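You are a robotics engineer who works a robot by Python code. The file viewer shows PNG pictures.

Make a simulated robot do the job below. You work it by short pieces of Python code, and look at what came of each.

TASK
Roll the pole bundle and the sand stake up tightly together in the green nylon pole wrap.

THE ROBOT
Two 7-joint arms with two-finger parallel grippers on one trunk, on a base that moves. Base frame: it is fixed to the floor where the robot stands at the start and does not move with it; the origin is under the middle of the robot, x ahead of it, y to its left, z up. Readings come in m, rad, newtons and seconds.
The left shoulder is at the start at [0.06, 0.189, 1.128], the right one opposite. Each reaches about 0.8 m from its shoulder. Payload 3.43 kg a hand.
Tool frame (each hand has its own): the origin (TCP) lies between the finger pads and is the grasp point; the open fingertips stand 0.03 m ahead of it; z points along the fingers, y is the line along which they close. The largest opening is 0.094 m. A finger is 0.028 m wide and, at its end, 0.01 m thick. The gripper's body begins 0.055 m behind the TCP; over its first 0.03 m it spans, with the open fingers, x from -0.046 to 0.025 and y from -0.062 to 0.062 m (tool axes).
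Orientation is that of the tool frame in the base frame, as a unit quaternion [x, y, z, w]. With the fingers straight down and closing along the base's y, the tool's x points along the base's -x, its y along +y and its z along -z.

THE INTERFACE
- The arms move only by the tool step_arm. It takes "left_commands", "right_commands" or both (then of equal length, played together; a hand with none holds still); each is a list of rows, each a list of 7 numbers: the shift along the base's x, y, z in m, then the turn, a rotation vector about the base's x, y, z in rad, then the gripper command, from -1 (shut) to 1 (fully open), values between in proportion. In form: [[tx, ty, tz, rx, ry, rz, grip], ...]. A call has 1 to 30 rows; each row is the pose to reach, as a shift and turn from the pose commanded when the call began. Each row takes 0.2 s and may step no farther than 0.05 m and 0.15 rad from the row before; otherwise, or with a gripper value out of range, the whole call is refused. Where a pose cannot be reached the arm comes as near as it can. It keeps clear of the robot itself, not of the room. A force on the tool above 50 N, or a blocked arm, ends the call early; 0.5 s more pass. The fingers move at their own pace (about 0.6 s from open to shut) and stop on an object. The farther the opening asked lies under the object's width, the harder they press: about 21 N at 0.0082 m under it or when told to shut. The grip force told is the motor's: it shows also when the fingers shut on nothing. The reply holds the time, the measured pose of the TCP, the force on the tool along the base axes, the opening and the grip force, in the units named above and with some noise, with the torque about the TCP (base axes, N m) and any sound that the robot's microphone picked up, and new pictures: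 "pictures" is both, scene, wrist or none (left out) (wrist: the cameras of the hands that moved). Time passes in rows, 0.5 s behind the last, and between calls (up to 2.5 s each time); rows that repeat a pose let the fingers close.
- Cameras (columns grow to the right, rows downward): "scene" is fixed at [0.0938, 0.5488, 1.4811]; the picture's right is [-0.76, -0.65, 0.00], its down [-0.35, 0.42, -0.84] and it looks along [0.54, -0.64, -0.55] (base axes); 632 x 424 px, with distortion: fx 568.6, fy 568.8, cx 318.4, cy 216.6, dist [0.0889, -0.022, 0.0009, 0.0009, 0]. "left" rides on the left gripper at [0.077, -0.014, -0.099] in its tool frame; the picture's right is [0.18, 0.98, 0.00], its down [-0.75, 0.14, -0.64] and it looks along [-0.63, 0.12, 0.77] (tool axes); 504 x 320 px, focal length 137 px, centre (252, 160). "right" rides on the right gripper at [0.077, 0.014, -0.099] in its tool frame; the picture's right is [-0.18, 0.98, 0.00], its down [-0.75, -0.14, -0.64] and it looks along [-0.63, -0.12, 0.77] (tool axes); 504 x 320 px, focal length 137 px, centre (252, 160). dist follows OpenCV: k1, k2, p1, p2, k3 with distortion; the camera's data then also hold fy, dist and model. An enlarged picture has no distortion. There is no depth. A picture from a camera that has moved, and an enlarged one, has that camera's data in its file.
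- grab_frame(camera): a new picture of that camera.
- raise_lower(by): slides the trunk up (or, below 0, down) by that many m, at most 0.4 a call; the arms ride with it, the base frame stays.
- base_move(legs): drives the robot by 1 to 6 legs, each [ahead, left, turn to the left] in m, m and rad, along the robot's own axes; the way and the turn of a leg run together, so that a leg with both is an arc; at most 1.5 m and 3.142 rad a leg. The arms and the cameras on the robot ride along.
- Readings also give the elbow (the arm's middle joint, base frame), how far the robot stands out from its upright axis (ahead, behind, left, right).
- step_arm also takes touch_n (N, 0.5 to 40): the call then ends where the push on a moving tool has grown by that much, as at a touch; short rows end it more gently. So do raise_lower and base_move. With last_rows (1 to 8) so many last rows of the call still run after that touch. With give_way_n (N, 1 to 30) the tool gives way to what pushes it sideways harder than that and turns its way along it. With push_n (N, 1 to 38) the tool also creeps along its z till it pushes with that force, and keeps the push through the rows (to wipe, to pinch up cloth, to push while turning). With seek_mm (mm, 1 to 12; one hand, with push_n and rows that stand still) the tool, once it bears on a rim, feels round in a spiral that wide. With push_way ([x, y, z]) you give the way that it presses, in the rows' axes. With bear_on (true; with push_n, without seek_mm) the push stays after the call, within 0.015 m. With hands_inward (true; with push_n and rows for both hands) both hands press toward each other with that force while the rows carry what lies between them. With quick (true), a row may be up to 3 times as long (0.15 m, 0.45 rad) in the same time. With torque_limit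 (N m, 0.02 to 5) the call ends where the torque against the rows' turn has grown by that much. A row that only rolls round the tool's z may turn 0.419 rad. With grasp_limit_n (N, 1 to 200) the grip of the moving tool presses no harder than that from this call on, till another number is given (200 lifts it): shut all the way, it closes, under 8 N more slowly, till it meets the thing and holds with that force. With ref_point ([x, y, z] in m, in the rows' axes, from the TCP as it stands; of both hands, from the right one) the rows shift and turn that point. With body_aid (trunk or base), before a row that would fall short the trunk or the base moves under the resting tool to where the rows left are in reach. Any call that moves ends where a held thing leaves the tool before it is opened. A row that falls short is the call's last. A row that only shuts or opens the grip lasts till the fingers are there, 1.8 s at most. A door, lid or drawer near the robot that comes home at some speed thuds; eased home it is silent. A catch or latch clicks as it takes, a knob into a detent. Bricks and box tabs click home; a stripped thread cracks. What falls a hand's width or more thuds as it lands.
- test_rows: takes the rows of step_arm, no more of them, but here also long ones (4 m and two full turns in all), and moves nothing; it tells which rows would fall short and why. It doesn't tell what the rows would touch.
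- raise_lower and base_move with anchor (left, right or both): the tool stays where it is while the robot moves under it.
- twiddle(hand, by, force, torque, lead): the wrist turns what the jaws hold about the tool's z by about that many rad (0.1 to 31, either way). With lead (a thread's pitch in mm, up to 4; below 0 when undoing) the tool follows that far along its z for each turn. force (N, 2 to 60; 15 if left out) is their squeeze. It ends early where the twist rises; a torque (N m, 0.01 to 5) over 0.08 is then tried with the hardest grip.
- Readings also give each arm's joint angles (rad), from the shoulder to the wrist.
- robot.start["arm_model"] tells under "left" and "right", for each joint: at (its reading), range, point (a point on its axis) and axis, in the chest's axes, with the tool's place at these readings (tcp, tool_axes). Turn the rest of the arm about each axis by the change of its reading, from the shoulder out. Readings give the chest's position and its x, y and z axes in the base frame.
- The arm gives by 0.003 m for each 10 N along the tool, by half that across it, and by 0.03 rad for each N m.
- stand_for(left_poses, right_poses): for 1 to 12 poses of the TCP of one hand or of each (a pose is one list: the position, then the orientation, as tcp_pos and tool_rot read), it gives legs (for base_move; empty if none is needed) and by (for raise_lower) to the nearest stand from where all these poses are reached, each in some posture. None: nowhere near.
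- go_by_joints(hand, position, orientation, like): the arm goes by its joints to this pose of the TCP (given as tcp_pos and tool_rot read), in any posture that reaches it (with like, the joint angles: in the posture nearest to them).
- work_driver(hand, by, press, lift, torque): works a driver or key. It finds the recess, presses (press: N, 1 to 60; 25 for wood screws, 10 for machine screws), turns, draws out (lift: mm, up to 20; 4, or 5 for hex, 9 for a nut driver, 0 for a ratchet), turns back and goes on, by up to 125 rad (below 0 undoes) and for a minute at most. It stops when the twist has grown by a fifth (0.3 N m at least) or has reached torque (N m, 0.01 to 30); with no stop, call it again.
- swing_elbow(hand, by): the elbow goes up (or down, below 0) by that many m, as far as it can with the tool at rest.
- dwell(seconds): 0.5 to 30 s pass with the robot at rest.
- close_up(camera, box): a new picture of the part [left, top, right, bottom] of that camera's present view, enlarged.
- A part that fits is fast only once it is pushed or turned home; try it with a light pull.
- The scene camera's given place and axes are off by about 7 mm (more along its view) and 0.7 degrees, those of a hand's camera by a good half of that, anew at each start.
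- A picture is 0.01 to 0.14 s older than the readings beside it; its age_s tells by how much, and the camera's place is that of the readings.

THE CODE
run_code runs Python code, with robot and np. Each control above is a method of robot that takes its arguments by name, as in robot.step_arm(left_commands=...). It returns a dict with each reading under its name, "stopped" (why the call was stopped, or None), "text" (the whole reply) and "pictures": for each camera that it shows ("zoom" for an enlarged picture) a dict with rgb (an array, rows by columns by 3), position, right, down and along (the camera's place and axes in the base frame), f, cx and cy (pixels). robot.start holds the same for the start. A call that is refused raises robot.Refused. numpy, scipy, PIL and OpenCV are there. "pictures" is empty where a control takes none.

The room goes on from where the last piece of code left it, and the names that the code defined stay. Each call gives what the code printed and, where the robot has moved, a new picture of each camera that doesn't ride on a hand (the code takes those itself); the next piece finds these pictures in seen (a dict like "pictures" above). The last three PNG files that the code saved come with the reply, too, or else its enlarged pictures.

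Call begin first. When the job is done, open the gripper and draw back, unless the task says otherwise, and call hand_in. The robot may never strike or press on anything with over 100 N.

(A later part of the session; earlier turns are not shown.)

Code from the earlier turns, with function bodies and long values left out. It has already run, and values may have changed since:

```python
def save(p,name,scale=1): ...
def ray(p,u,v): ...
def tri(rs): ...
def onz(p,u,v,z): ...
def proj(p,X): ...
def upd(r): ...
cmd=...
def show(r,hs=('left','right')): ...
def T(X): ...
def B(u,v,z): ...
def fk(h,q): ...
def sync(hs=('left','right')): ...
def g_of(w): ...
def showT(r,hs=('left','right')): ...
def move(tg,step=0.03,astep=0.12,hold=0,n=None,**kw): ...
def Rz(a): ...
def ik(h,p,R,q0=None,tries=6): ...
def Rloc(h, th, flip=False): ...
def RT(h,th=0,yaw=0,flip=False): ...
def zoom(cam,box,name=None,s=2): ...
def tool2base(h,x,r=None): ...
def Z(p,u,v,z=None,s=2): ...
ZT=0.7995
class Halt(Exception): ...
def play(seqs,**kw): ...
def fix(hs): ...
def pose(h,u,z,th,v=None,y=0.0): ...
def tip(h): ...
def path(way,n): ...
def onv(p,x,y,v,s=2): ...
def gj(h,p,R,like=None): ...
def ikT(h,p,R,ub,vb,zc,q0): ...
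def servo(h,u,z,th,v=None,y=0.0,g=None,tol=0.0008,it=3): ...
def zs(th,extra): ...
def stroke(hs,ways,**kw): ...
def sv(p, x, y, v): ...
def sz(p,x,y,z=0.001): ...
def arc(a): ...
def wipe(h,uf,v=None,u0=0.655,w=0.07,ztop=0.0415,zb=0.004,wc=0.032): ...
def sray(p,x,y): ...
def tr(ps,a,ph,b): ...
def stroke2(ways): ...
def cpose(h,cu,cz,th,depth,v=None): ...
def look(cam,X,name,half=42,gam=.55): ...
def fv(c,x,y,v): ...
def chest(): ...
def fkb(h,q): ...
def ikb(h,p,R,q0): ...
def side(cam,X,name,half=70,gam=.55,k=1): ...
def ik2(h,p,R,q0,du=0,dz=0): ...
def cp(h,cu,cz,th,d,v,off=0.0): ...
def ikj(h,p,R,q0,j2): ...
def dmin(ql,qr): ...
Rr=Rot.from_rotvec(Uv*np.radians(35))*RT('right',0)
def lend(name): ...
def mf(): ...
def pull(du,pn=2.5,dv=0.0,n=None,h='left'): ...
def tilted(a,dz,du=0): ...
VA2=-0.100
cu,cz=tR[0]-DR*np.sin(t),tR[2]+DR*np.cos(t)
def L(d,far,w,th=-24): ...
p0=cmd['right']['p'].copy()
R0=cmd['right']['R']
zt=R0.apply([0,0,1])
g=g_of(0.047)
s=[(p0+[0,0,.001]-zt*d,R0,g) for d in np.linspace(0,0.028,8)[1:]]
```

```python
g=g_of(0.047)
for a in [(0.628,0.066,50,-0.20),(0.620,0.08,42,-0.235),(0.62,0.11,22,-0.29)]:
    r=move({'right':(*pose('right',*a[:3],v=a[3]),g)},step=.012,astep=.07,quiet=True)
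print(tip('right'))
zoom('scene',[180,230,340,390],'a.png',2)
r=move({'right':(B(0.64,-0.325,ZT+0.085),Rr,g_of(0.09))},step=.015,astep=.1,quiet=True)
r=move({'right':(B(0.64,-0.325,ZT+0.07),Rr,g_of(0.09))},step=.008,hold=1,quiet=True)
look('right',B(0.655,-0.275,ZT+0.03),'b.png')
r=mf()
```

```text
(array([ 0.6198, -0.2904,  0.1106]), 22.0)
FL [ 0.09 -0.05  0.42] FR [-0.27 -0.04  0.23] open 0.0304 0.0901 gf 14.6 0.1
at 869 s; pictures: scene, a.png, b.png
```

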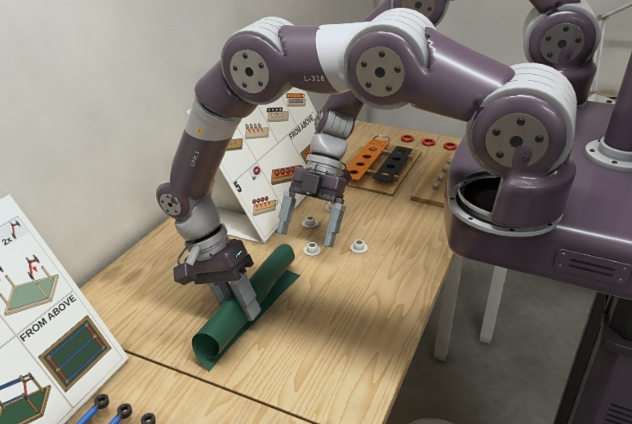

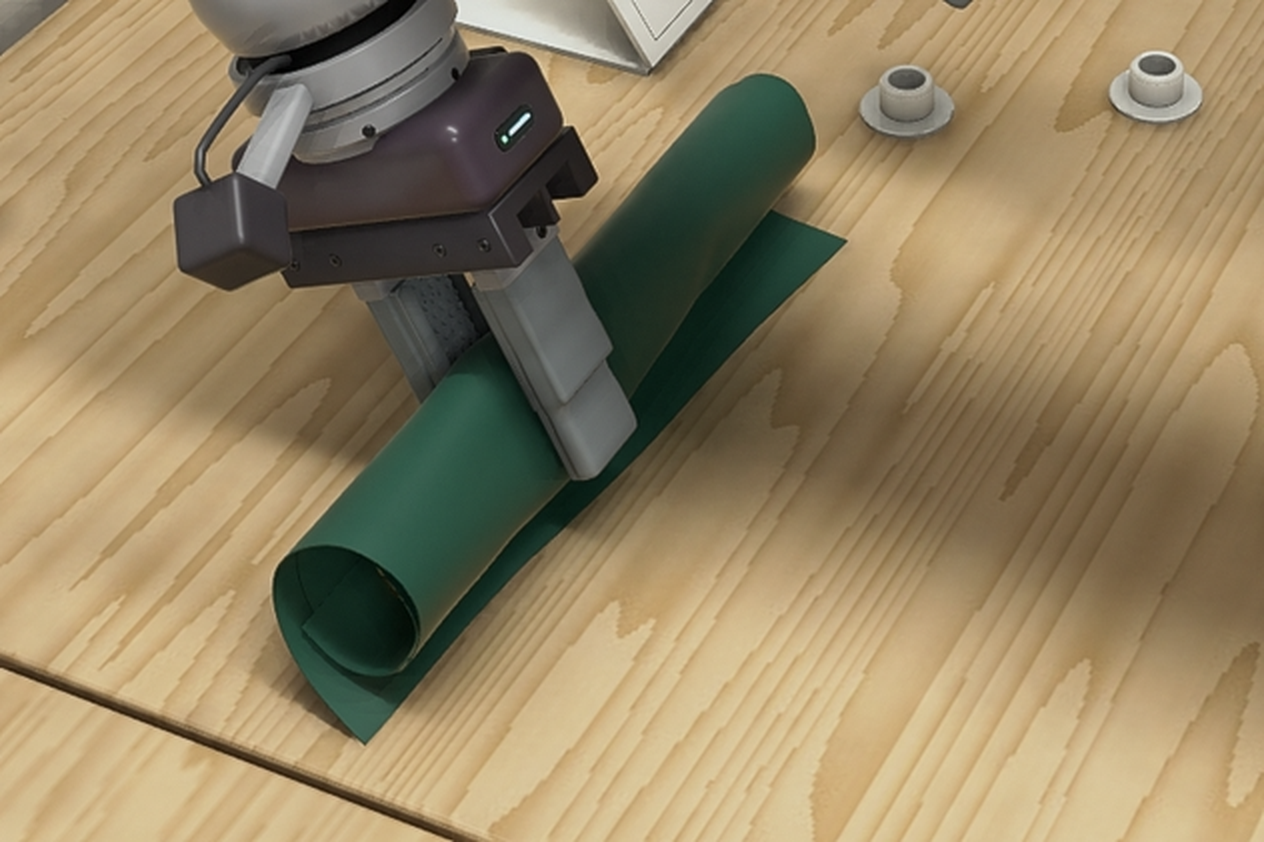

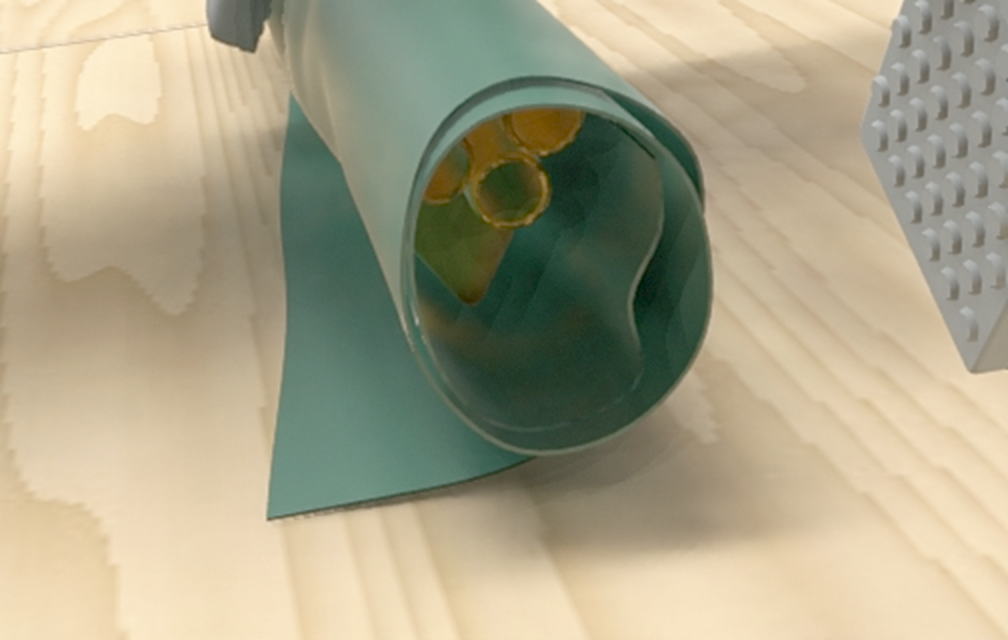

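```python
sync(['left']);t0,th0=tip('left');print(t0,th0)
# roll centre as the left hand holds it
c_u=t0[0]-0.0215*np.sin(np.radians(th0));c_z=t0[2]+0.0215*np.cos(np.radians(th0));print(c_u,c_z)
s=[(*cp('left',u,z,th,0.0215,VA2,0),-1) for u,z,th in path([(c_u,c_z,-24),(c_u+0.002,0.033,-12),(c_u+0.004,0.029,0)],6)]
s+=[s[-1]]
r=play({'left':s},quiet=True);r=mf();print(tip('left'))
zoom('scene',[180,230,340,390],'a.png',2)
look('right',B(0.655,-0.275,ZT+0.03),'b.png');lend('c.png')
```

```text
[ 0.65   -0.1011  0.0183] -23.9
0.658710544115767 0.037956460037536666
FL [ 0.02  0.24 -0.23] FR [-0.02 -0.37 -0.22] open 0.0304 0.0901 gf 14.9 0.1
(array([ 0.6627, -0.0988,  0.0086]), -0.0)
at 873 s; pictures: scene, a.png, b.png, c.png
```

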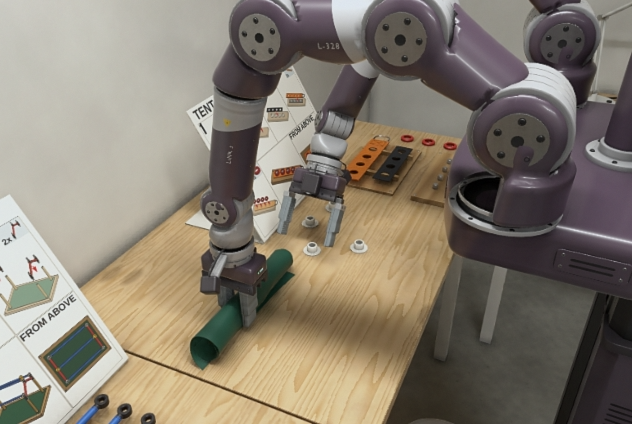

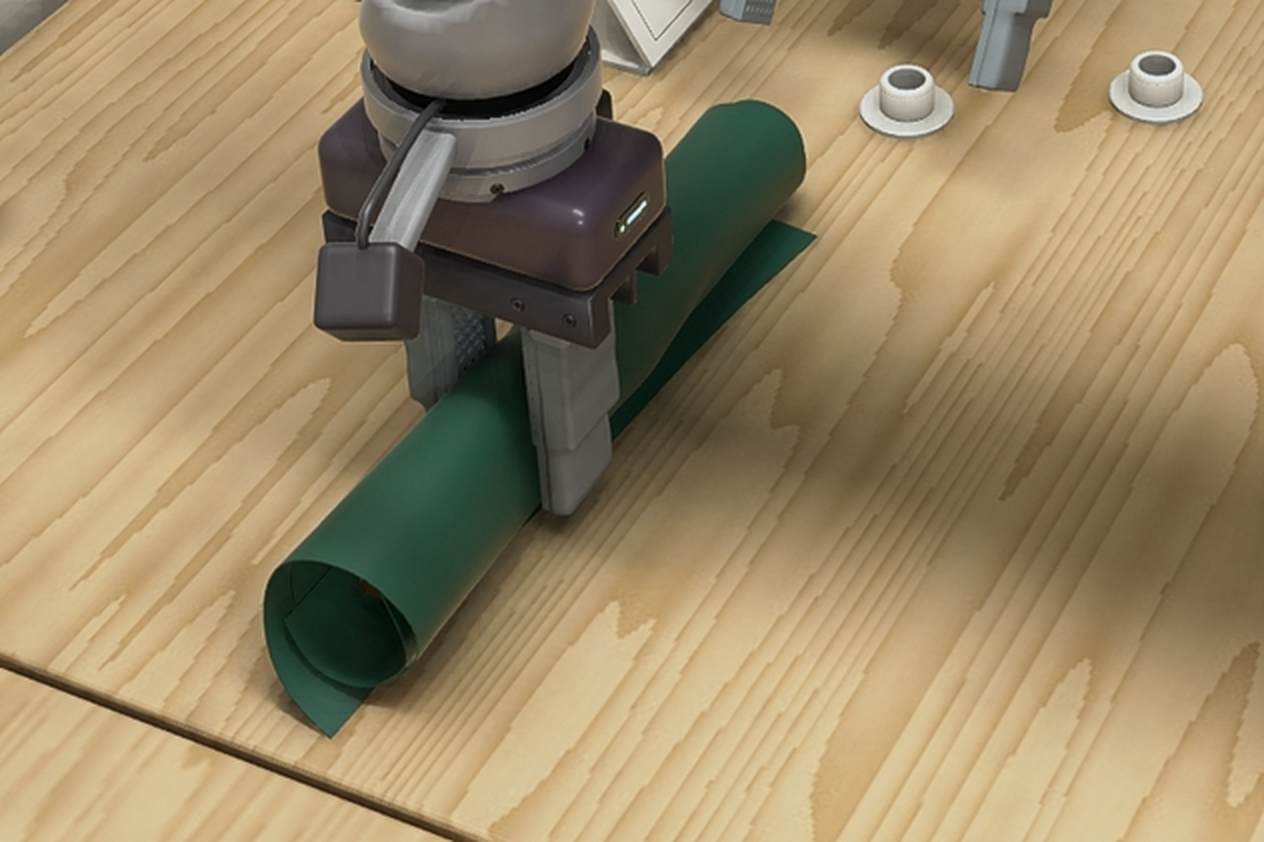

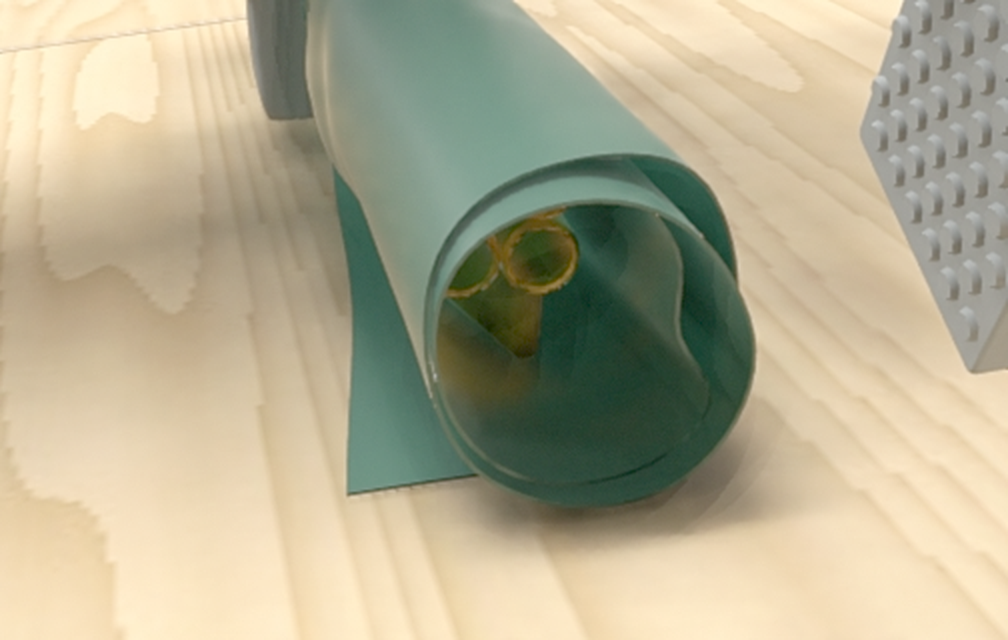

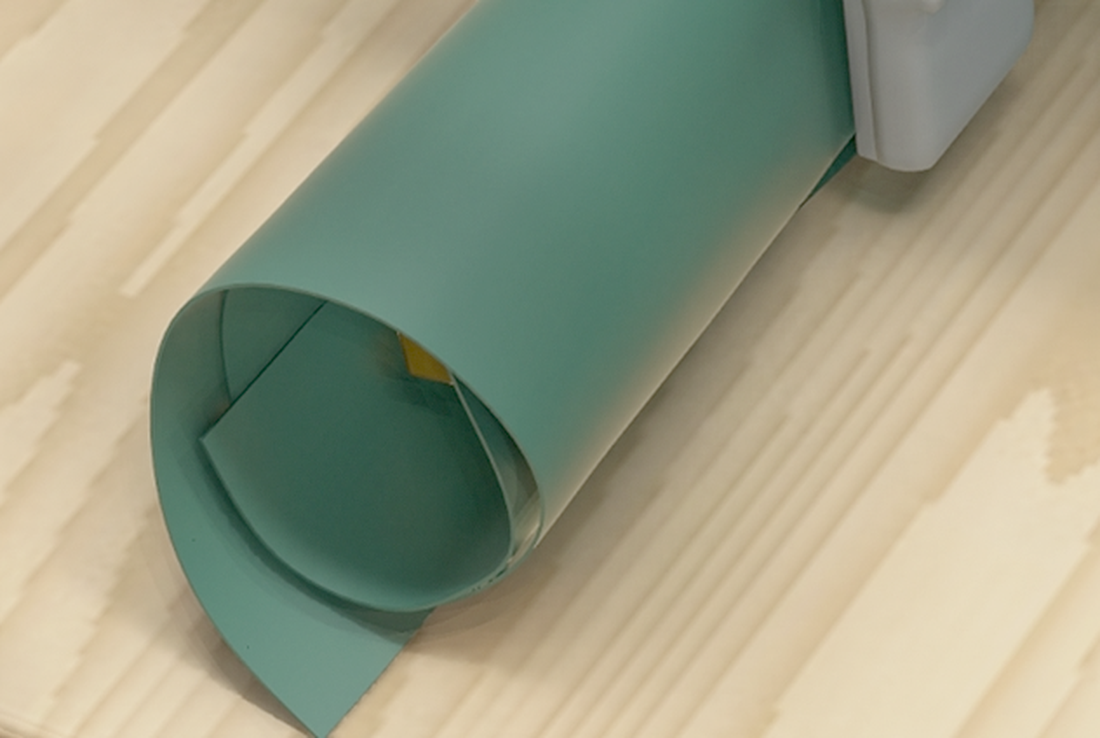

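```python
u0=c_u+0.004
s=[(*pose('left',u,z,0,v=VA2),-1) for u,z in path([(u0,0.0075),(u0+0.008,0.004)],7)]
s+=[s[-1]]
r=play({'left':s},quiet=True);r=mf();print(tip('left'))
zoom('scene',[180,230,340,390],'a.png',2)
look('right',B(0.66,-0.275,ZT+0.025),'b.png');lend('c.png')
```

```text
FL [-0.38  0.1   0.32] FR [ 0.41  0.23 -0.16] open 0.0302 0.0901 gf 15.1 0.1
(array([ 0.6692, -0.0996,  0.0048]), -0.0)
at 875 s; pictures: scene, a.png, b.png, c.png
```

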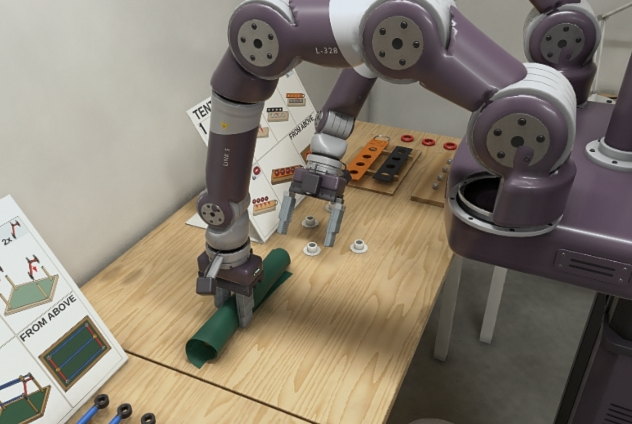

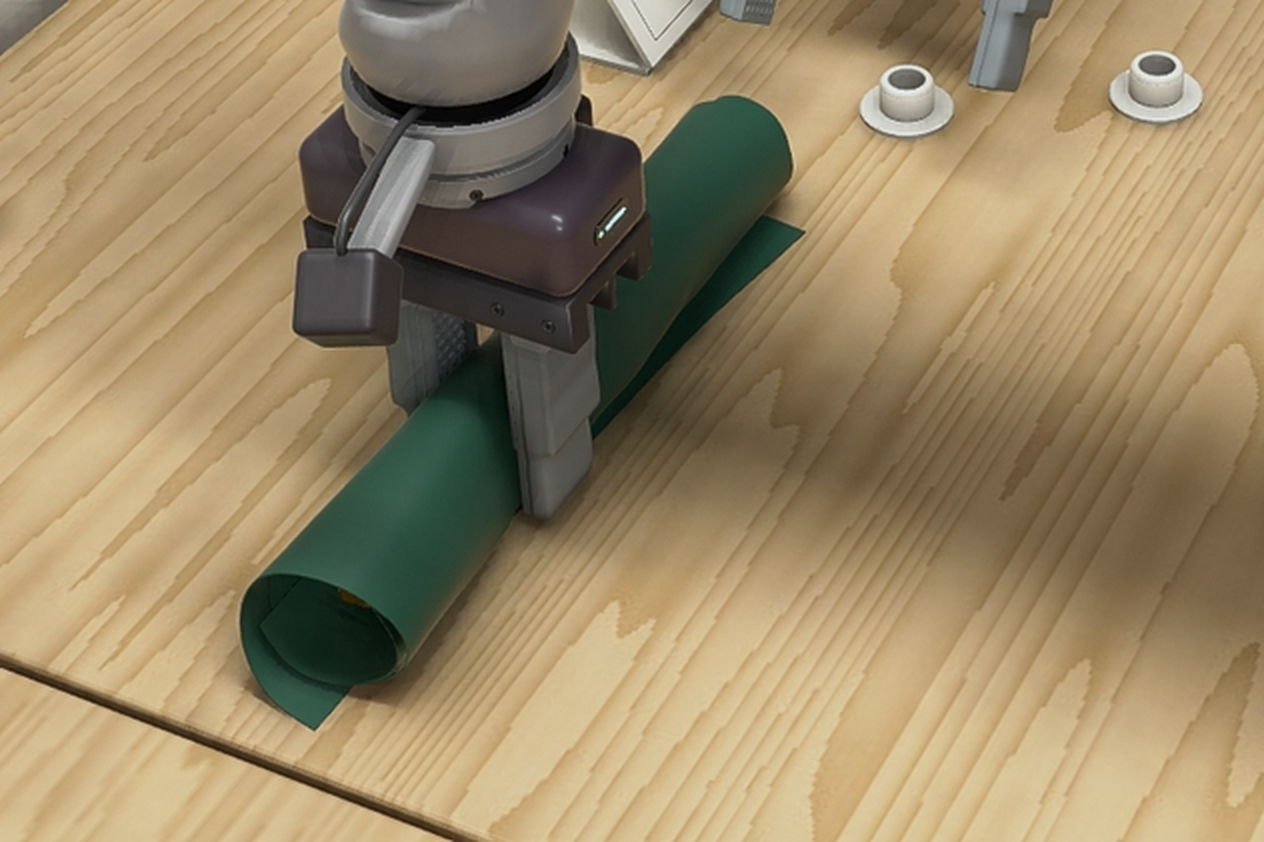

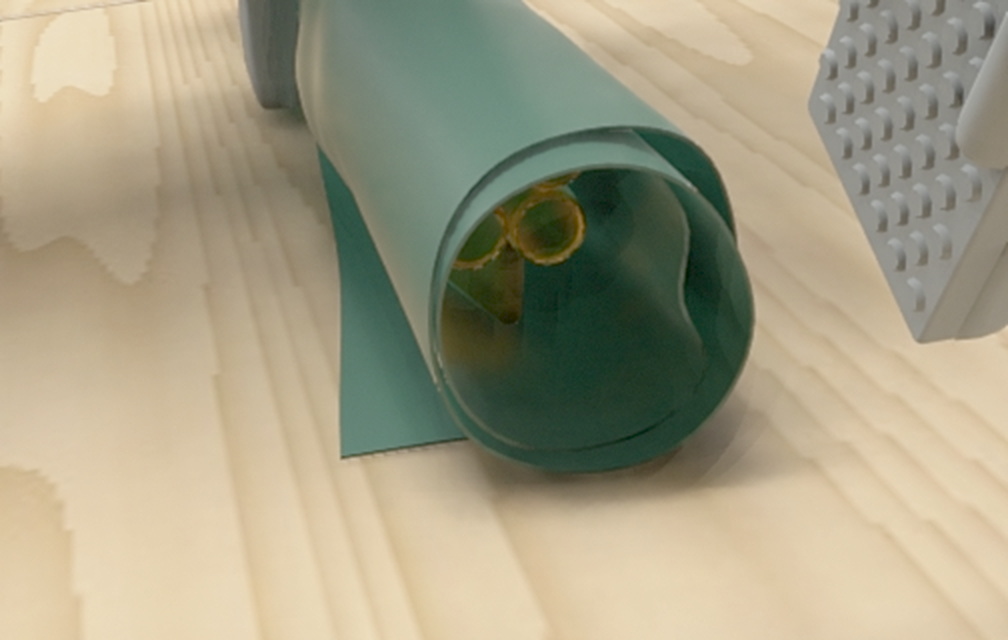

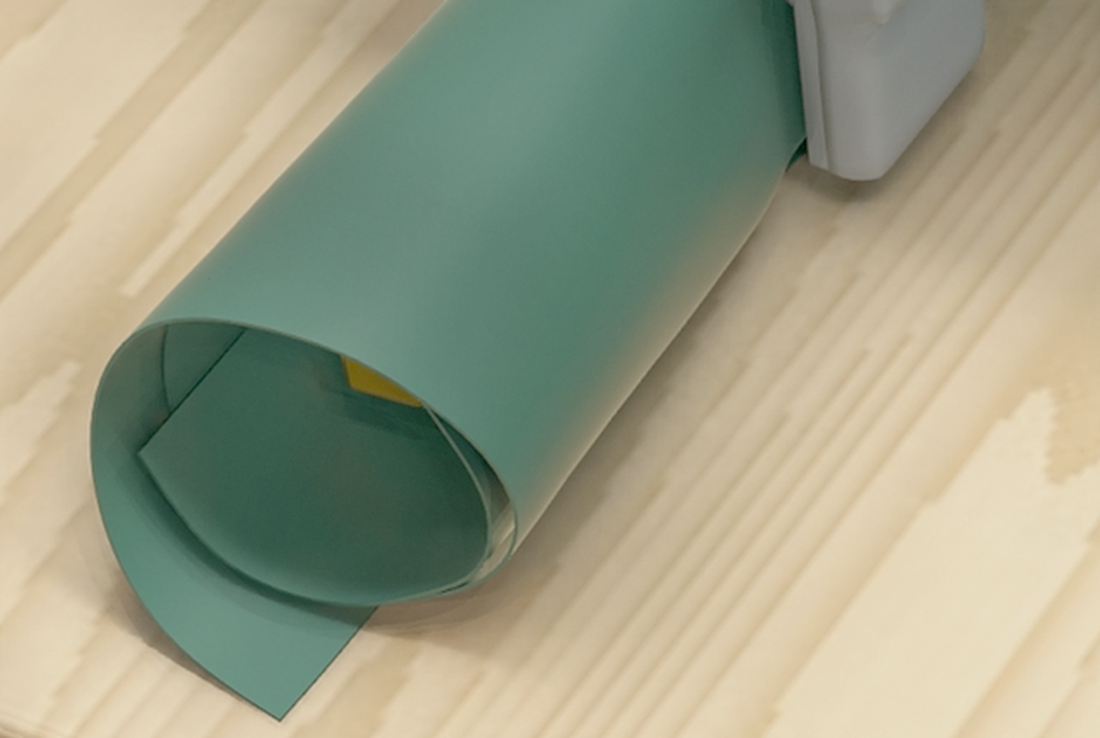

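```python
u1=u0+0.008
s=[(*pose('left',u,z,0,v=VA2),-1) for u,z in path([(u1,0.004),(u1+0.004,0.001)],5)]
s+=[s[-1]]
r=play({'left':s},quiet=True);r=mf();print(tip('left'))
zoom('scene',[180,230,340,390],'a.png',2)
look('right',B(0.66,-0.275,ZT+0.025),'b.png');lend('c.png')
```

```text
FL [-0.3  -0.11  0.59] FR [ 0.2  -0.27 -0.24] open 0.0302 0.0901 gf 14.6 0.0
(array([ 0.6726, -0.0993,  0.0019]), 0.0)
at 877 s; pictures: scene, a.png, b.png, c.png
```

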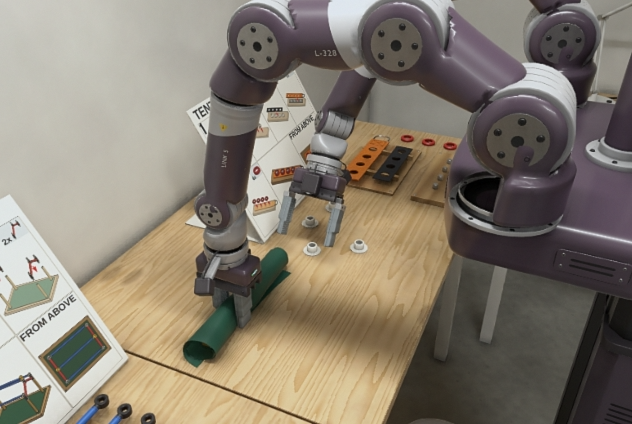

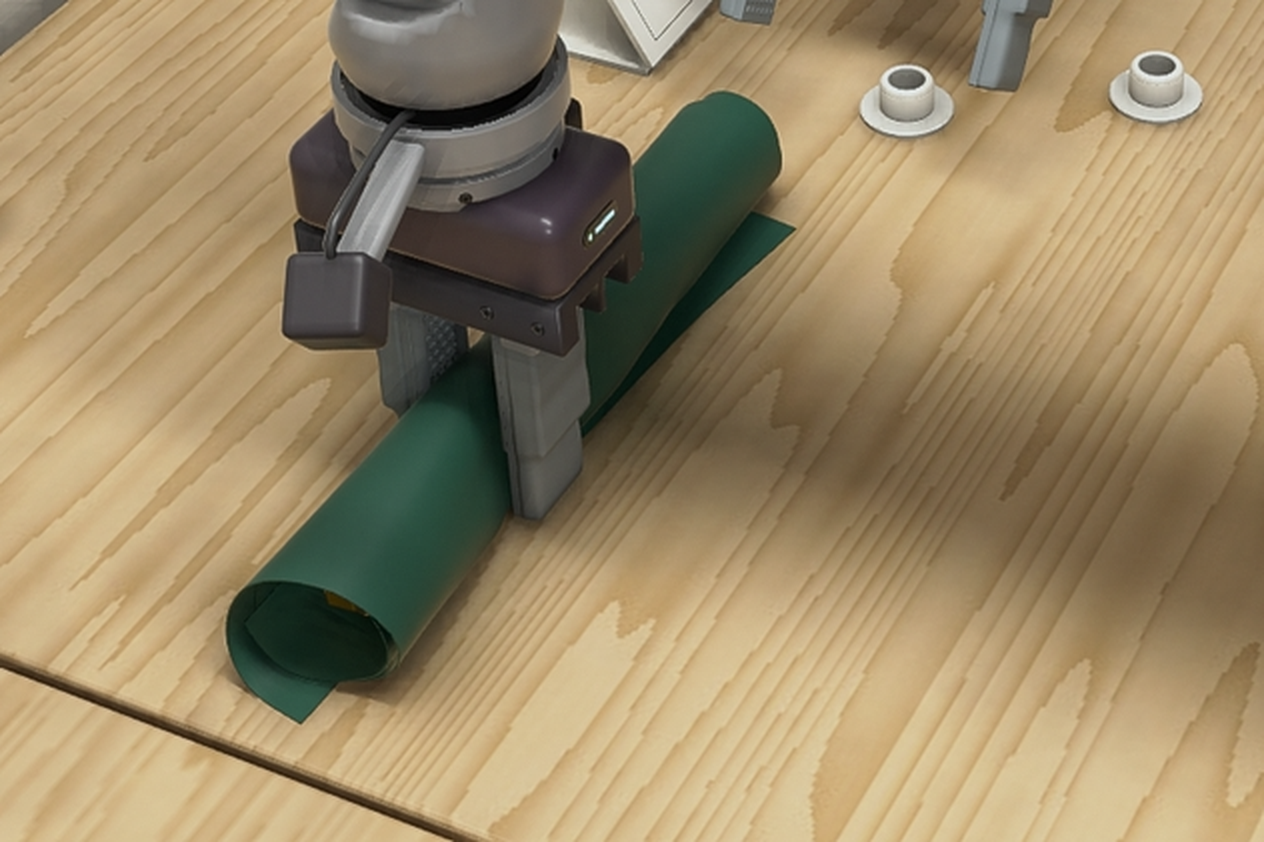

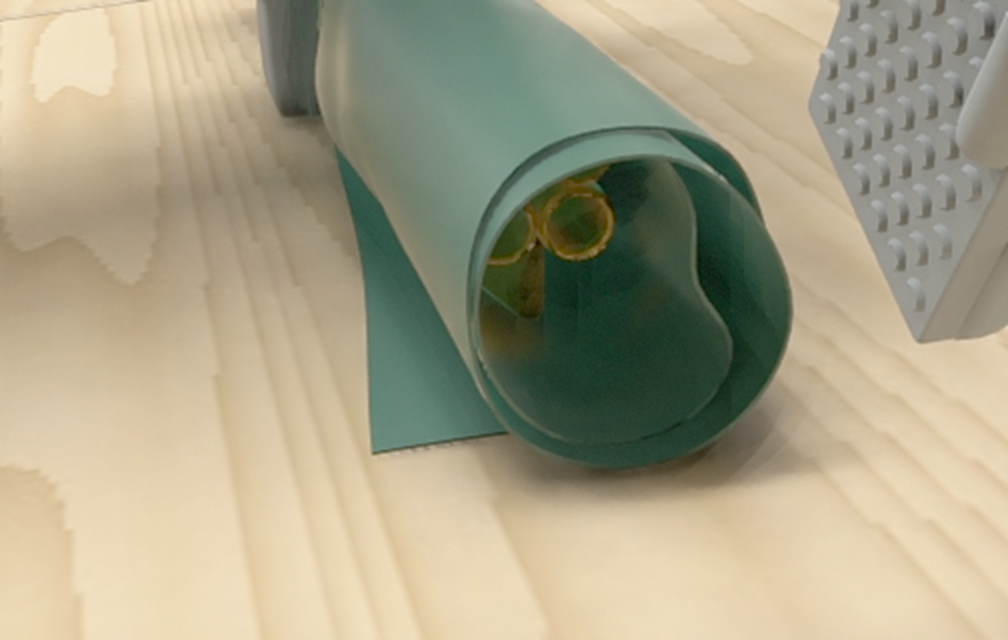

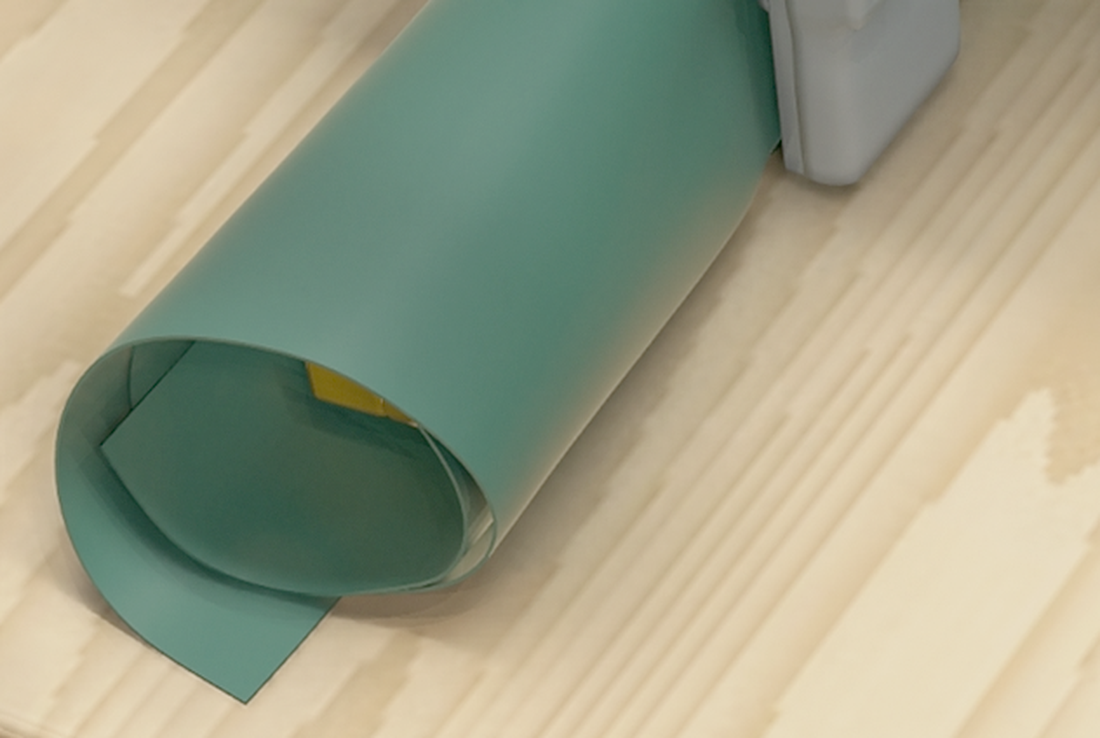

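```python
r=move({'left':(None,None,g_of(0.036))},n=1,hold=5,quiet=True);r=mf();print(tip('left'))
zoom('scene',[180,230,340,390],'a.png',2)
look('right',B(0.66,-0.275,ZT+0.025),'b.png');lend('c.png')
```

```text
FL [ 0.04 -0.03 -0.1 ] FR [-0.1  -0.3  -0.16] open 0.0355 0.0901 gf 0.7 0.1
(array([ 0.6725, -0.0994,  0.0019]), 0.4)
at 879 s; pictures: scene, a.png, b.png, c.png
```

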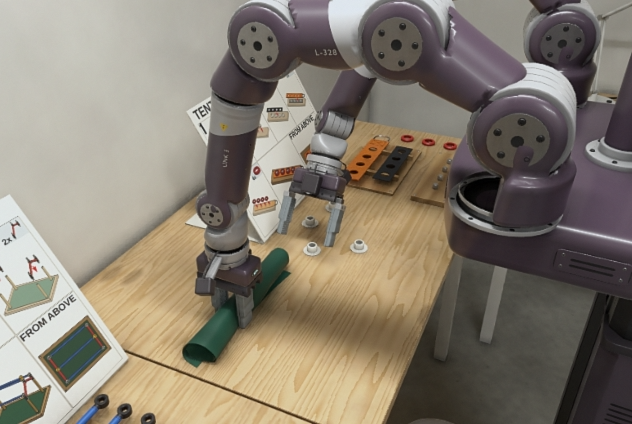

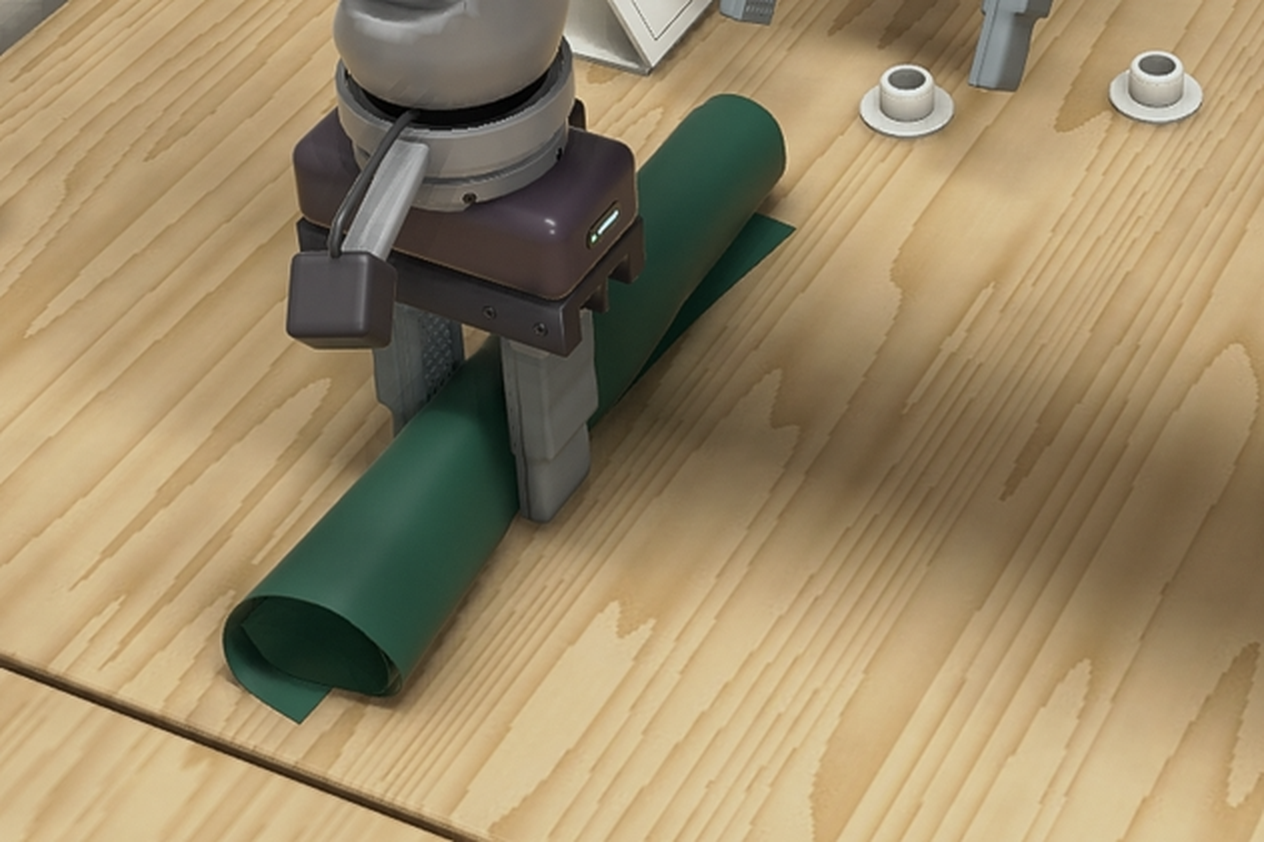

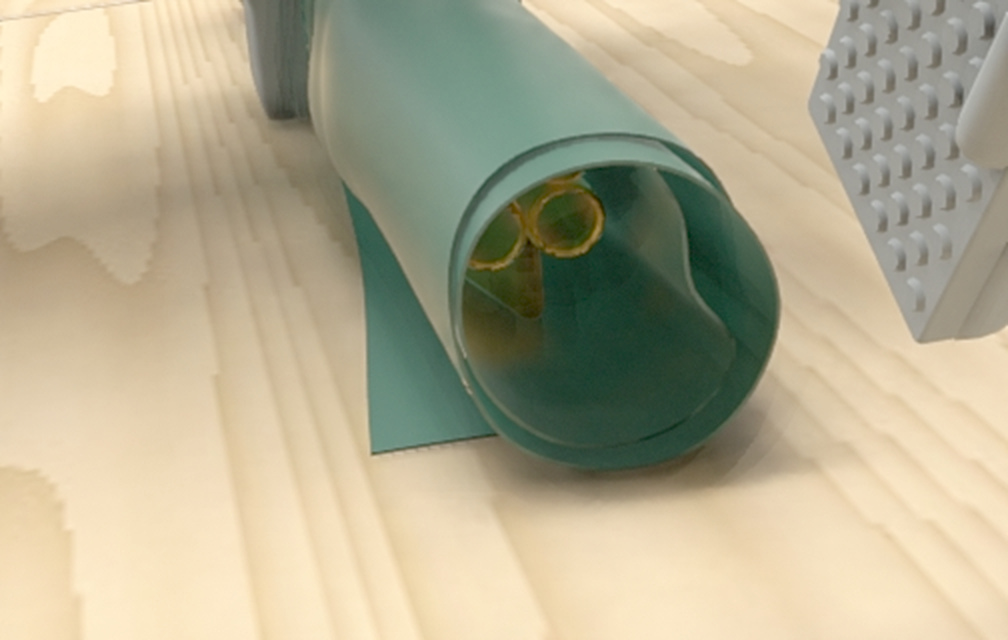

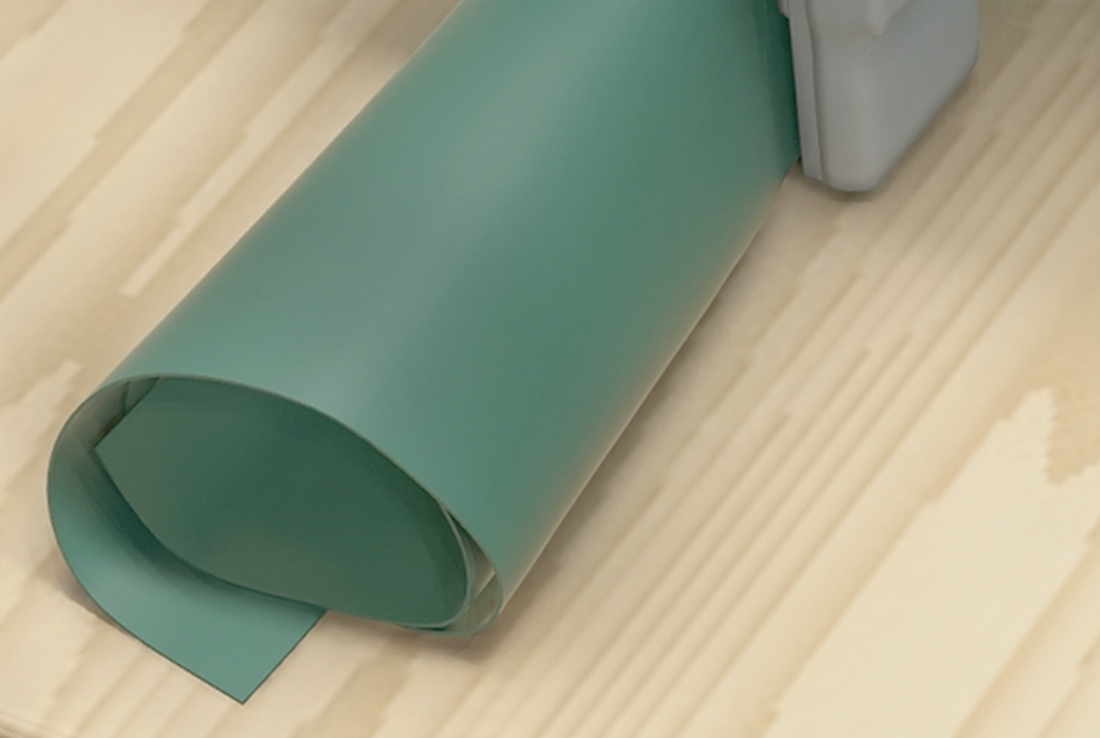

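```python
r=move({'left':(None,None,g_of(0.042))},n=1,hold=5,quiet=True);r=mf();print(tip('left'))
zoom('scene',[180,230,340,390],'a.png',2)
look('right',B(0.66,-0.275,ZT+0.025),'b.png');lend('c.png')
```

```text
FL [-0.1   0.32  0.01] FR [-0.25  0.03  0.31] open 0.0419 0.0901 gf 0.1 0.0
(array([ 0.6725, -0.0994,  0.0019]), 0.4)
at 881 s; pictures: scene, a.png, b.png, c.png
```

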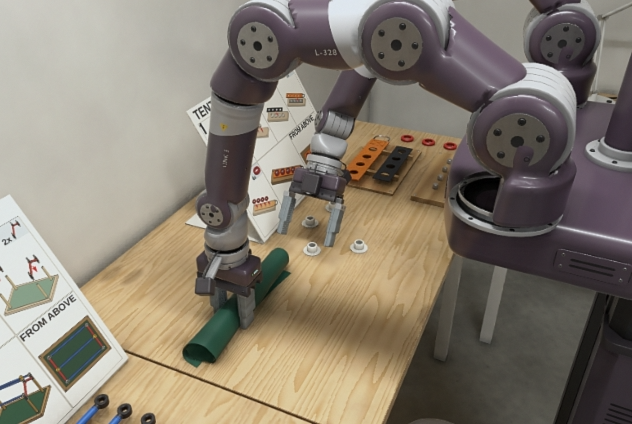

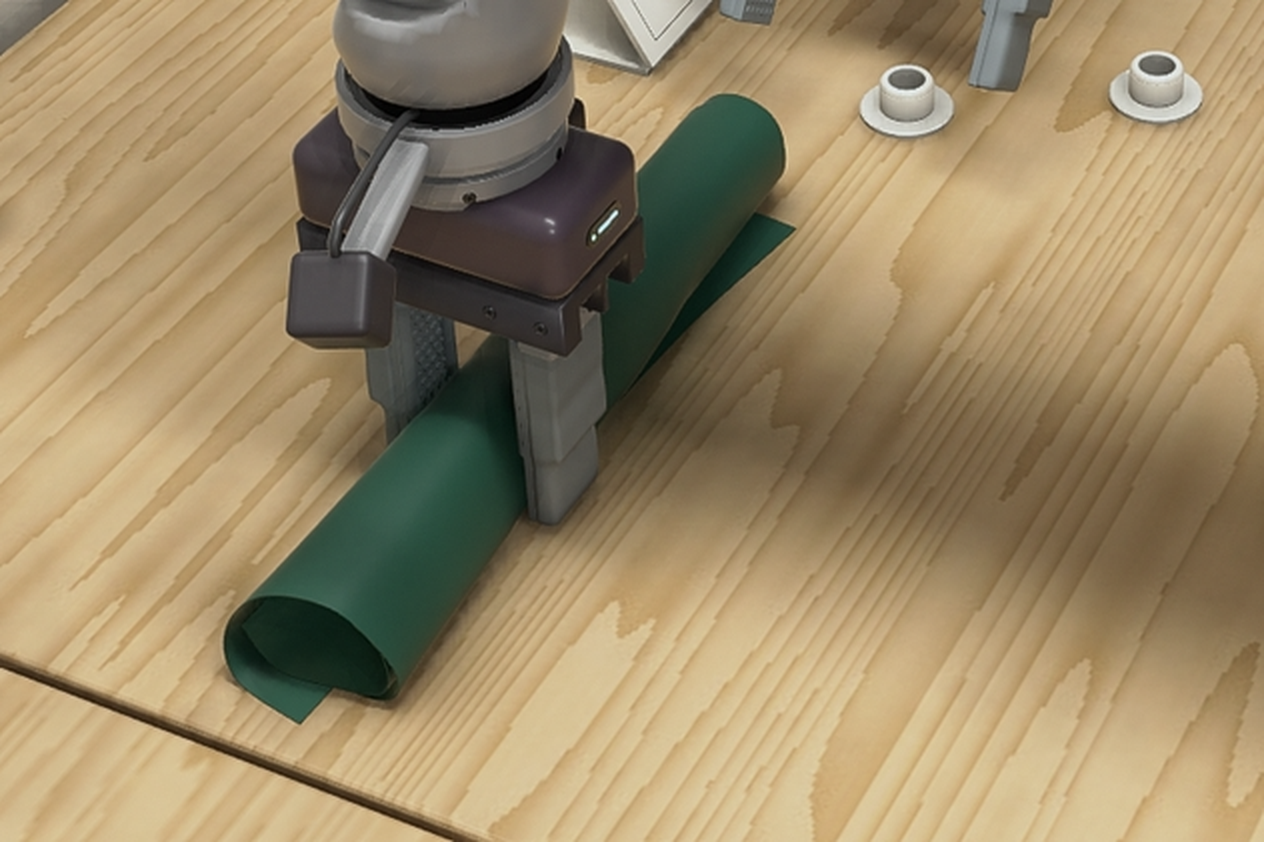

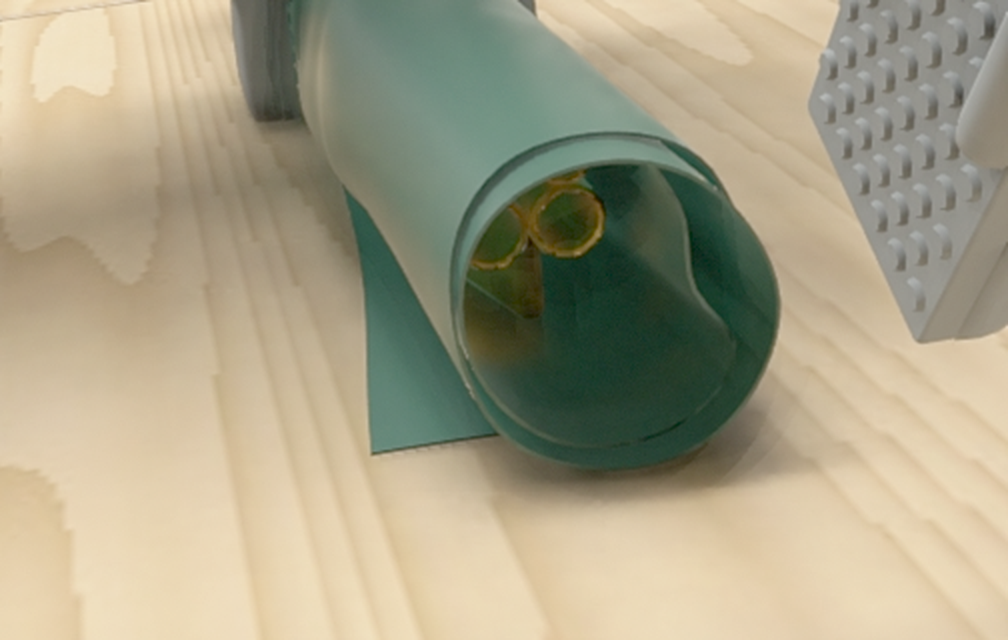

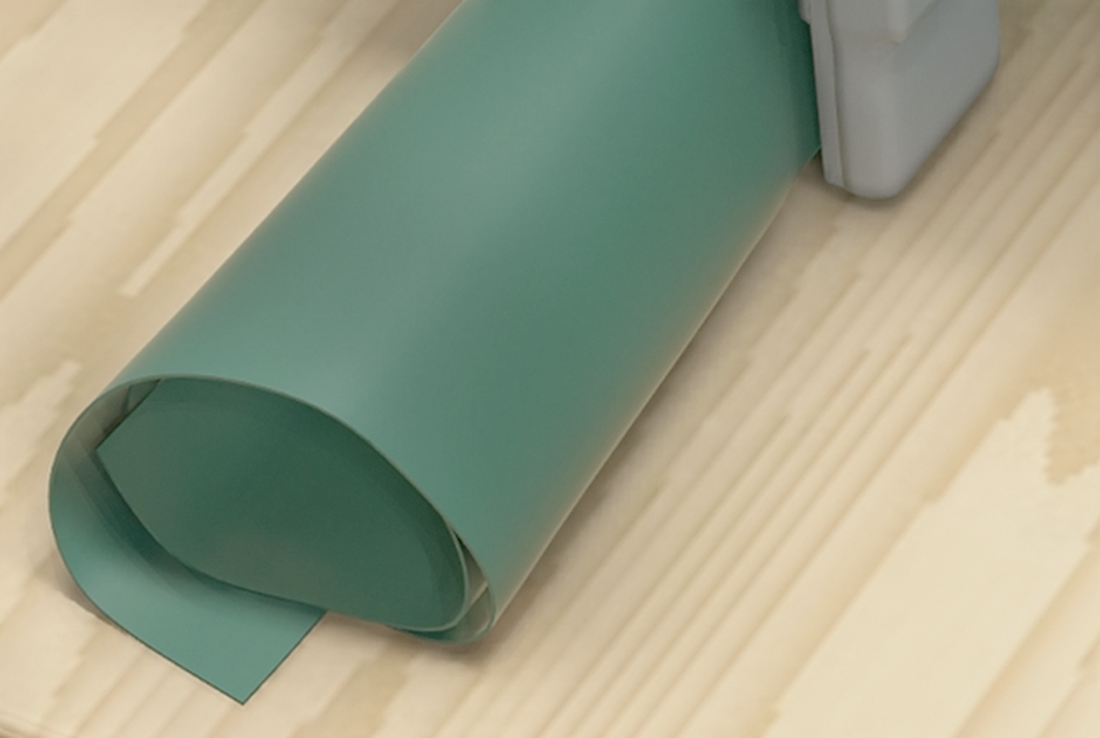

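```python
r=move({'left':(None,None,g_of(0.052))},n=1,hold=4,quiet=True)
r=move({'left':(cmd['left']['p']+[0,0,0.002],None,g_of(0.066))},n=1,hold=4,quiet=True)
r=upd(robot.dwell(seconds=5));r=mf();print(tip('left'))
zoom('scene',[180,230,340,390],'a.png',2)
look('right',B(0.66,-0.275,ZT+0.025),'b.png');lend('c.png')
```

```text
FL [-0.08  0.15 -0.18] FR [-0.09 -0.17  0.14] open 0.0655 0.0901 gf 0.0 0.1
(array([ 0.6723, -0.1003,  0.0031]), 0.3)
at 889 s; pictures: scene, a.png, b.png, c.png
```

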